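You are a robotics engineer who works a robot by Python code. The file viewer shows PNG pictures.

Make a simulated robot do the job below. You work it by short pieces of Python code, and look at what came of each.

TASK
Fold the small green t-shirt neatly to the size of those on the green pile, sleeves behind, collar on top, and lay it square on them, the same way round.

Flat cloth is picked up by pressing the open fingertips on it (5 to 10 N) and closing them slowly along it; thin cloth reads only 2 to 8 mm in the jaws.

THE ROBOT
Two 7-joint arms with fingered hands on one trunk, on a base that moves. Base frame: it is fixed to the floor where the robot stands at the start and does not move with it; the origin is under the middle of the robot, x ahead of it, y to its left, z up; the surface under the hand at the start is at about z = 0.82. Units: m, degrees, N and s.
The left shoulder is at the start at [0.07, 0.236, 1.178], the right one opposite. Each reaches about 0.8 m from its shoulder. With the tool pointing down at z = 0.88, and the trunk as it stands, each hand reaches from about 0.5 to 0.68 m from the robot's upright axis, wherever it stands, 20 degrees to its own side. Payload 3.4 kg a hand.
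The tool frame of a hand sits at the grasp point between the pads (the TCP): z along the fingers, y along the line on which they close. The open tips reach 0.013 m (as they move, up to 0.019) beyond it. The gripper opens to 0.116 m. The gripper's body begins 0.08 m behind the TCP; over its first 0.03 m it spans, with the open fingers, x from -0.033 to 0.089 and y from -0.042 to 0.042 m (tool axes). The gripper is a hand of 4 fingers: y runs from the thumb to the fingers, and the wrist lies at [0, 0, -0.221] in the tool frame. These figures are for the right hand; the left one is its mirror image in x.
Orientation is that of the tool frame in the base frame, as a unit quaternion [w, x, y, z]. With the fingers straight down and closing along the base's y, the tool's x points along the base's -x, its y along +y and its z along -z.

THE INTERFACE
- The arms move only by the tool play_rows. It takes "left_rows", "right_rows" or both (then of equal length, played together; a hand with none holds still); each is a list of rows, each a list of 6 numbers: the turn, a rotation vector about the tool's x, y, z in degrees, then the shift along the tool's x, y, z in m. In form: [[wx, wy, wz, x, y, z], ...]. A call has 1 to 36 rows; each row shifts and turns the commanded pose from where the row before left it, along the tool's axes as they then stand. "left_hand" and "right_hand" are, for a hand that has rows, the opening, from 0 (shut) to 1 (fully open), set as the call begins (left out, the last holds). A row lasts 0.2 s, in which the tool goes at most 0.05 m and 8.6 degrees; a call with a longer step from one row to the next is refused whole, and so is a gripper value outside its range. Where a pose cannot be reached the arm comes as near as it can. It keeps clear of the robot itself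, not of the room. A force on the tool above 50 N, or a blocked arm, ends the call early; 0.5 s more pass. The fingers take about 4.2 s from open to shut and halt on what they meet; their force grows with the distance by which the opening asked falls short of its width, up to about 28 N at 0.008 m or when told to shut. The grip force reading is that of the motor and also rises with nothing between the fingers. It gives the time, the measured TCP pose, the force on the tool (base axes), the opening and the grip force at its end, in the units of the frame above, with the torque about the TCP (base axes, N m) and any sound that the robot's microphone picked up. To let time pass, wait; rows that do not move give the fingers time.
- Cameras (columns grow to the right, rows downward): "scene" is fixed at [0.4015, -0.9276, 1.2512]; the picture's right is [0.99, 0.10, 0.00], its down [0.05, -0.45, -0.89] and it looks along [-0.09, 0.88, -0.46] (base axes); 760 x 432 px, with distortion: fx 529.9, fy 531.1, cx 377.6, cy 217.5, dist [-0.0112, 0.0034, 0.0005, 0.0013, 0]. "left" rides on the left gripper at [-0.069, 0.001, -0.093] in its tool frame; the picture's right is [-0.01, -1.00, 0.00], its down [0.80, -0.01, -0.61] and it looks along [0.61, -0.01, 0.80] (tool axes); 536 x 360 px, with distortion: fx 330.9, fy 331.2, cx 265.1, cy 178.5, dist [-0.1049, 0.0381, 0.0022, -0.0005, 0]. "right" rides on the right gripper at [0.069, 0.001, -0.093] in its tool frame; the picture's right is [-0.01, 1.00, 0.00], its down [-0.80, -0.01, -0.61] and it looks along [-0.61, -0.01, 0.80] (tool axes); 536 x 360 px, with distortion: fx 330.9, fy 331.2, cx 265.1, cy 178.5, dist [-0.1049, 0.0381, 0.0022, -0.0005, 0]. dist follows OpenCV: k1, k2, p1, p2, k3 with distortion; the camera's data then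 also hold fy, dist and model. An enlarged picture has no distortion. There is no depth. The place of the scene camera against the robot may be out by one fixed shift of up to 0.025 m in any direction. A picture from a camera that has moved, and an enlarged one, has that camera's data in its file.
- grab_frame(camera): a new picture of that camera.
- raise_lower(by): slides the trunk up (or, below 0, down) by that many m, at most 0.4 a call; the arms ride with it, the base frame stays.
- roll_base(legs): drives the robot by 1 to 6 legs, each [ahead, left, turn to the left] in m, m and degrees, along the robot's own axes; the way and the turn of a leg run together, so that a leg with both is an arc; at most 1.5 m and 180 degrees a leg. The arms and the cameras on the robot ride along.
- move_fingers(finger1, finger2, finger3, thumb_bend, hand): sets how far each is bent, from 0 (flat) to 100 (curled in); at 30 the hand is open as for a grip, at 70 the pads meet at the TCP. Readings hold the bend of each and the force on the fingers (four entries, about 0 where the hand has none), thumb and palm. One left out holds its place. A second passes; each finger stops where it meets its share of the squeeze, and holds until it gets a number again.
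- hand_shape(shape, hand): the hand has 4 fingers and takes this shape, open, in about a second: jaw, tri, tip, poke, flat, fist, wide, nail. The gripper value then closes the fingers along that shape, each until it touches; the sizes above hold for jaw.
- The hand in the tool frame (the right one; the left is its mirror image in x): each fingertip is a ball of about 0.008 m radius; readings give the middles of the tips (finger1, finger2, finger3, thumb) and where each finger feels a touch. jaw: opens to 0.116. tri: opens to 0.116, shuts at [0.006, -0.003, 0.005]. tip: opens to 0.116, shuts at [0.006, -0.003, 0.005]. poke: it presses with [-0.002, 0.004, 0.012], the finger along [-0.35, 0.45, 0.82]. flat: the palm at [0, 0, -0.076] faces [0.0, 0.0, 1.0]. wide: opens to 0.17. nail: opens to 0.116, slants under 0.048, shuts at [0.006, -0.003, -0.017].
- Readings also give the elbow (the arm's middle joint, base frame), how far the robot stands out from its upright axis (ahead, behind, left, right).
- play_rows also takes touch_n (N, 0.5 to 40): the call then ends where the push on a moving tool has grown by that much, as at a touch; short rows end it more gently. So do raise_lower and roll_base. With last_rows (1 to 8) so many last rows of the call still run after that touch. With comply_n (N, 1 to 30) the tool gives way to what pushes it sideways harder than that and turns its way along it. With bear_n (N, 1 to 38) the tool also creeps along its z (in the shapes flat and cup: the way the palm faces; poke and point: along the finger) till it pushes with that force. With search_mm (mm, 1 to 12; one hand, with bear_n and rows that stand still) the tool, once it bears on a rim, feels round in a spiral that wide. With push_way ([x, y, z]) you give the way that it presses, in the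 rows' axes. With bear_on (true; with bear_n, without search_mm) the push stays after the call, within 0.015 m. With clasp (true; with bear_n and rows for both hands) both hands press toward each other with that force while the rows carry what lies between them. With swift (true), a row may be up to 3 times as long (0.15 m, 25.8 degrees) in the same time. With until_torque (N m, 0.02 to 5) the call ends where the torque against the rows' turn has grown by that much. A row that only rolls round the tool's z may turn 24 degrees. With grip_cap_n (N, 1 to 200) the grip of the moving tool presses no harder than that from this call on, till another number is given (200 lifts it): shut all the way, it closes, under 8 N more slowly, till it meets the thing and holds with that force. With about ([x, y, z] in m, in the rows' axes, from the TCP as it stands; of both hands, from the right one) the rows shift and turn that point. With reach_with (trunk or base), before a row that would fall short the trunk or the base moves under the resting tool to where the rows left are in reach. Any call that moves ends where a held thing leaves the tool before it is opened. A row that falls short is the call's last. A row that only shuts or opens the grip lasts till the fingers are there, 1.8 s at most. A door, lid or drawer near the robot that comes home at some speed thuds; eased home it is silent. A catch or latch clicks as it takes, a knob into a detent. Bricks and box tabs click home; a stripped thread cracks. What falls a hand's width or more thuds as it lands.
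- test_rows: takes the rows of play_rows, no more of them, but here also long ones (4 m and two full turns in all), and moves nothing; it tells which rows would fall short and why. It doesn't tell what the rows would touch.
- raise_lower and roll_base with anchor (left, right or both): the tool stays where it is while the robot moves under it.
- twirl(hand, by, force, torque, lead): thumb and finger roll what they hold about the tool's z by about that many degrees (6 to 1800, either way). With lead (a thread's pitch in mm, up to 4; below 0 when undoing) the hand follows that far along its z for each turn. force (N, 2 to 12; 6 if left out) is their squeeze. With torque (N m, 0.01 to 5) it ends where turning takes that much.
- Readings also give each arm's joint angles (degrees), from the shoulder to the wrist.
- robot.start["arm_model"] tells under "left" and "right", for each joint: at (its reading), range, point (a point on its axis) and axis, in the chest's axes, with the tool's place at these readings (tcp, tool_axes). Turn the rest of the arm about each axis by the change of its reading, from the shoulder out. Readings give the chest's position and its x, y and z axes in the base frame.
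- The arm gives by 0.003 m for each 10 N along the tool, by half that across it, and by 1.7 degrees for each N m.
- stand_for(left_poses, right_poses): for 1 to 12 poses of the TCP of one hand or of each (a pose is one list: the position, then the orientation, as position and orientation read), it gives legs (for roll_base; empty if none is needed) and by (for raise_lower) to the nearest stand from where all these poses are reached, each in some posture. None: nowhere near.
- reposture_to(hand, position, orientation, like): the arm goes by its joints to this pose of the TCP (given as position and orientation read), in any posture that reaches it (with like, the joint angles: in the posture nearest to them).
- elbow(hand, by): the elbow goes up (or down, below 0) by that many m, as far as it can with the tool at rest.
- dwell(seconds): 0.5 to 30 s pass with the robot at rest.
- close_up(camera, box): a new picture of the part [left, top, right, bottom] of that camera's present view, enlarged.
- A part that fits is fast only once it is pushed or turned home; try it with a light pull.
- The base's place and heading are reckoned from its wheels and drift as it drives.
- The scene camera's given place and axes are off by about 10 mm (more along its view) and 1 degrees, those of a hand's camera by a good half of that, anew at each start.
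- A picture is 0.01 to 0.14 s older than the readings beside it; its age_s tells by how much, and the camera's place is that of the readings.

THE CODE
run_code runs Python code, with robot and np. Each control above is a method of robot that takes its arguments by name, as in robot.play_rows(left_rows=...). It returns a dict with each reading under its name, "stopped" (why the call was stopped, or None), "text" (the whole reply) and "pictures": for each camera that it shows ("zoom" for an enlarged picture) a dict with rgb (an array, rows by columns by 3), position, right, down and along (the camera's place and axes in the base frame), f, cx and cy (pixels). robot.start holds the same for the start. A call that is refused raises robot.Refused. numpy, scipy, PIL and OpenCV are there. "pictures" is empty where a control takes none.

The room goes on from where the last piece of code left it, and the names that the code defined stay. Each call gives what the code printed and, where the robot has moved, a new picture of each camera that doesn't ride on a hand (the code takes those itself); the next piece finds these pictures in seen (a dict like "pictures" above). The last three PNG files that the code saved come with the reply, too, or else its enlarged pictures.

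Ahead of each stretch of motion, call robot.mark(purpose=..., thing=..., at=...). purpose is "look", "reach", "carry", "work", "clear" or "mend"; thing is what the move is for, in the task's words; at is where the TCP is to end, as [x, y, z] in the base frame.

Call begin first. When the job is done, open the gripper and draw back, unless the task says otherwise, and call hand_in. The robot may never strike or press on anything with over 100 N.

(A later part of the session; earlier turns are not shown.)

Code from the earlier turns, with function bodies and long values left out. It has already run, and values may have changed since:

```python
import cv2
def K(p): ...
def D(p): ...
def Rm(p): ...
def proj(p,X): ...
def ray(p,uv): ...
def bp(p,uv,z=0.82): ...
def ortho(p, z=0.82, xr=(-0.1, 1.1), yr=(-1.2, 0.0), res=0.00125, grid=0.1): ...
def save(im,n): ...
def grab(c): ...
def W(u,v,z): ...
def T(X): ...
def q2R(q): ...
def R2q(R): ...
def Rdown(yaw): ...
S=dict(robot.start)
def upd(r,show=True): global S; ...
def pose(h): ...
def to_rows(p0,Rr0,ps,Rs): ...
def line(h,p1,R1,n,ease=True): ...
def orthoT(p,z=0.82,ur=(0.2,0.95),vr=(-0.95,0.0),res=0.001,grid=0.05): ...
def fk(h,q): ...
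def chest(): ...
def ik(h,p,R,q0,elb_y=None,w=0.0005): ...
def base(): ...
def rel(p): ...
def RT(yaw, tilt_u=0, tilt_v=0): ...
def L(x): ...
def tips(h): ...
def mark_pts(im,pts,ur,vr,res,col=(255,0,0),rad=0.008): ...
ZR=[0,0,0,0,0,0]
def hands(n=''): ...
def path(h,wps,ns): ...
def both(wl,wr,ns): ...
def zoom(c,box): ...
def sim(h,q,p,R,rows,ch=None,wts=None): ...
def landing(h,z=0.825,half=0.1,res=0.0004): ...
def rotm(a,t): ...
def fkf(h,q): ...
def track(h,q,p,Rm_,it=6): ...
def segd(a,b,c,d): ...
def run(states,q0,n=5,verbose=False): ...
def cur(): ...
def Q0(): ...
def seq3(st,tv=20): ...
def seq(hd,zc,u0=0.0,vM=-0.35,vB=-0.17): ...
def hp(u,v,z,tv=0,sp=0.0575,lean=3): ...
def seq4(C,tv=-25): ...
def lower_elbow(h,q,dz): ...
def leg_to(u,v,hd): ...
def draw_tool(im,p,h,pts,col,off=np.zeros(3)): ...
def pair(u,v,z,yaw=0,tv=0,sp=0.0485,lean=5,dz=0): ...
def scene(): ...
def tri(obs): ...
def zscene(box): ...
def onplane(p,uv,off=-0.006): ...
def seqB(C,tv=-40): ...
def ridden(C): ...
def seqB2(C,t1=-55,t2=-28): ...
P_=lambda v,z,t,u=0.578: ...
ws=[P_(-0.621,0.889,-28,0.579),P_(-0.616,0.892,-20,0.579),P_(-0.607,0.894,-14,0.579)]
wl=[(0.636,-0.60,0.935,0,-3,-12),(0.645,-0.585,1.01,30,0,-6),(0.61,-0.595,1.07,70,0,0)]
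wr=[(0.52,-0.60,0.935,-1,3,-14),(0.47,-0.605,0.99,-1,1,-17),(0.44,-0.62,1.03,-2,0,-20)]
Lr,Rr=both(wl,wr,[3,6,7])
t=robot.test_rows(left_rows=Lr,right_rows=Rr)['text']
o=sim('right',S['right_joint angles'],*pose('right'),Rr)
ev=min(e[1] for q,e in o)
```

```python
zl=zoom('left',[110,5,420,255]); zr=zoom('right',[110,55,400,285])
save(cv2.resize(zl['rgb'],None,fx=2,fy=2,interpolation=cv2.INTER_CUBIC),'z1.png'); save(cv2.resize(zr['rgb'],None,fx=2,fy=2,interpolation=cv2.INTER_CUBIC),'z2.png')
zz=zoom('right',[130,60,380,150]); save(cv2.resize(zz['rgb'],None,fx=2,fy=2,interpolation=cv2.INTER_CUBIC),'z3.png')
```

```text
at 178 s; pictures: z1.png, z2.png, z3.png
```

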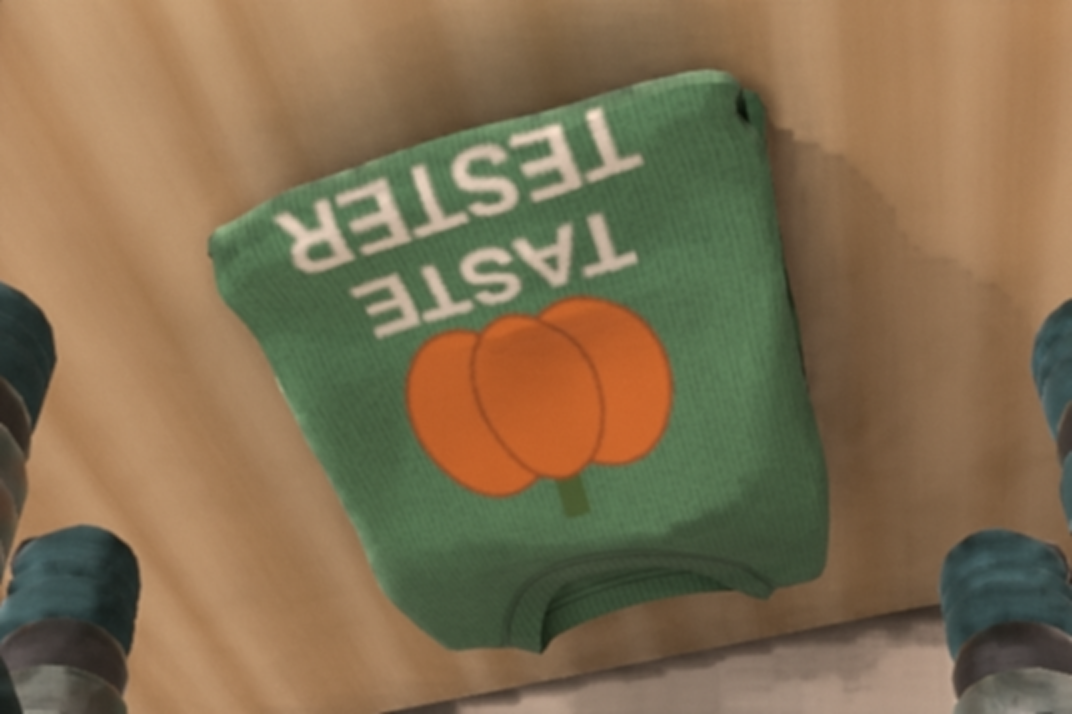

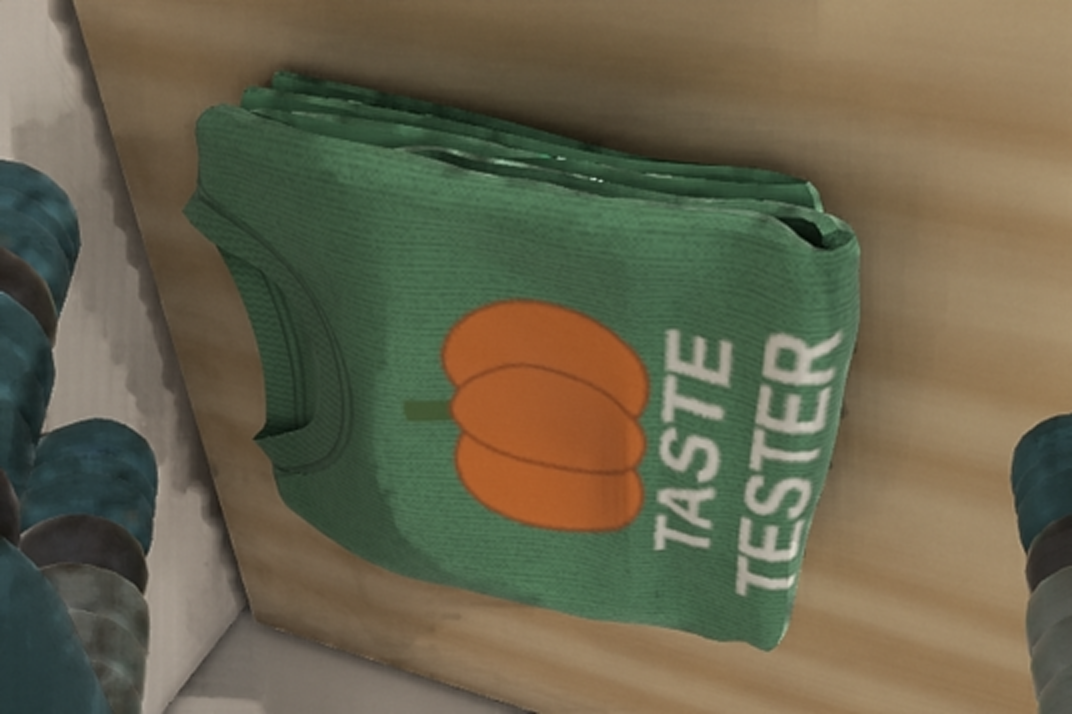

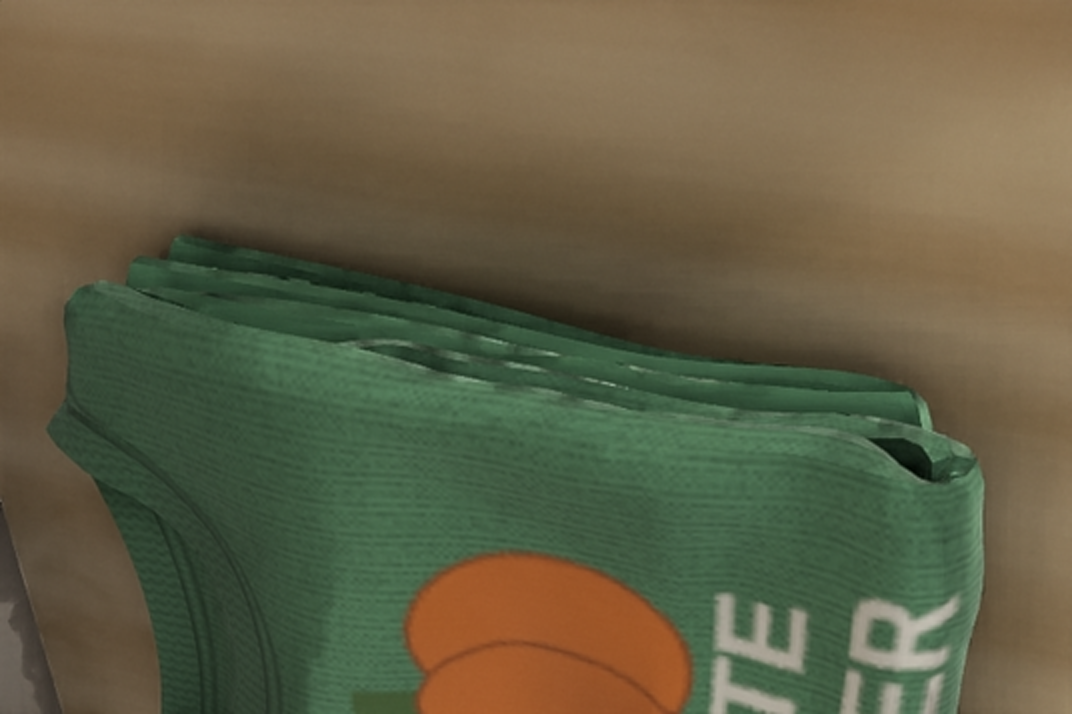

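```python
pairs={'collar tip near':((542,652),(185,210)),'collar tip far':((770,597),(254,440)),'stem end':((577,516),(405,410)),'collar front':((630,551),(350,395)),
'R foot':((277,217),(838,338)),'T foot':((597,110),(795,582)),'E top of TASTE':((377,336),(668,333)),'T top of TASTE':((635,258),(657,546)),'fold corner near':((212,243),(855,240)),'fold corner far':((730,75),(778,645)),'shoulder near':((445,645),(205,112)),'pumpkin bottom':((520,314),(645,440))}
for k,(a,b) in pairs.items(): print(k,tri([(zl,np.array(a)/2),(zr,np.array(b)/2)]))
# the pile's own corners, from the right camera
for nm,uv,z in [('top pile shoulder',(243,95),0.85),('low pile shoulder',(275,75),0.828),('low pile fold corner',(812,185),0.84)]:
    print(nm,np.round(T(bp(zr,[np.array(uv)/2],z))[0],3))
```

```text
collar tip near (array([ 0.5293, -0.829 ,  0.8659]), [0.0006, 0.0006])
collar tip far (array([ 0.6372, -0.8298,  0.8653]), [0.0001, 0.0001])
stem end (array([ 0.5758, -0.734 ,  0.895 ]), [0.0008, 0.0008])
collar front (array([ 0.5878, -0.767 ,  0.8812]), [0.0023, 0.0023])
R foot (array([ 0.5233, -0.5983,  0.8897]), [0.0003, 0.0003])
T foot (array([ 0.6247, -0.6012,  0.8858]), [0.0003, 0.0003])
E top of TASTE (array([ 0.5335, -0.6461,  0.8858]), [0.0001, 0.0001])
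T top of TASTE (array([ 0.6231, -0.6484,  0.8853]), [0.0, 0.0])
fold corner near (array([ 0.4971, -0.5991,  0.884 ]), [0.0009, 0.0009])
fold corner far (array([ 0.6631, -0.6048,  0.8824]), [0.0009, 0.0009])
shoulder near (array([ 0.4896, -0.806 ,  0.8692]), [0.0011, 0.0011])
pumpkin bottom (array([ 0.5809, -0.6554,  0.8807]), [0.0012, 0.0012])
top pile shoulder [ 0.491 -0.804  0.85 ]
low pile shoulder [ 0.492 -0.806  0.828]
low pile fold corner [ 0.505 -0.615  0.84 ]
at 178 s; pictures: none, as the robot has not moved
```

Request:
hand_in()

```text
Handed in.
```

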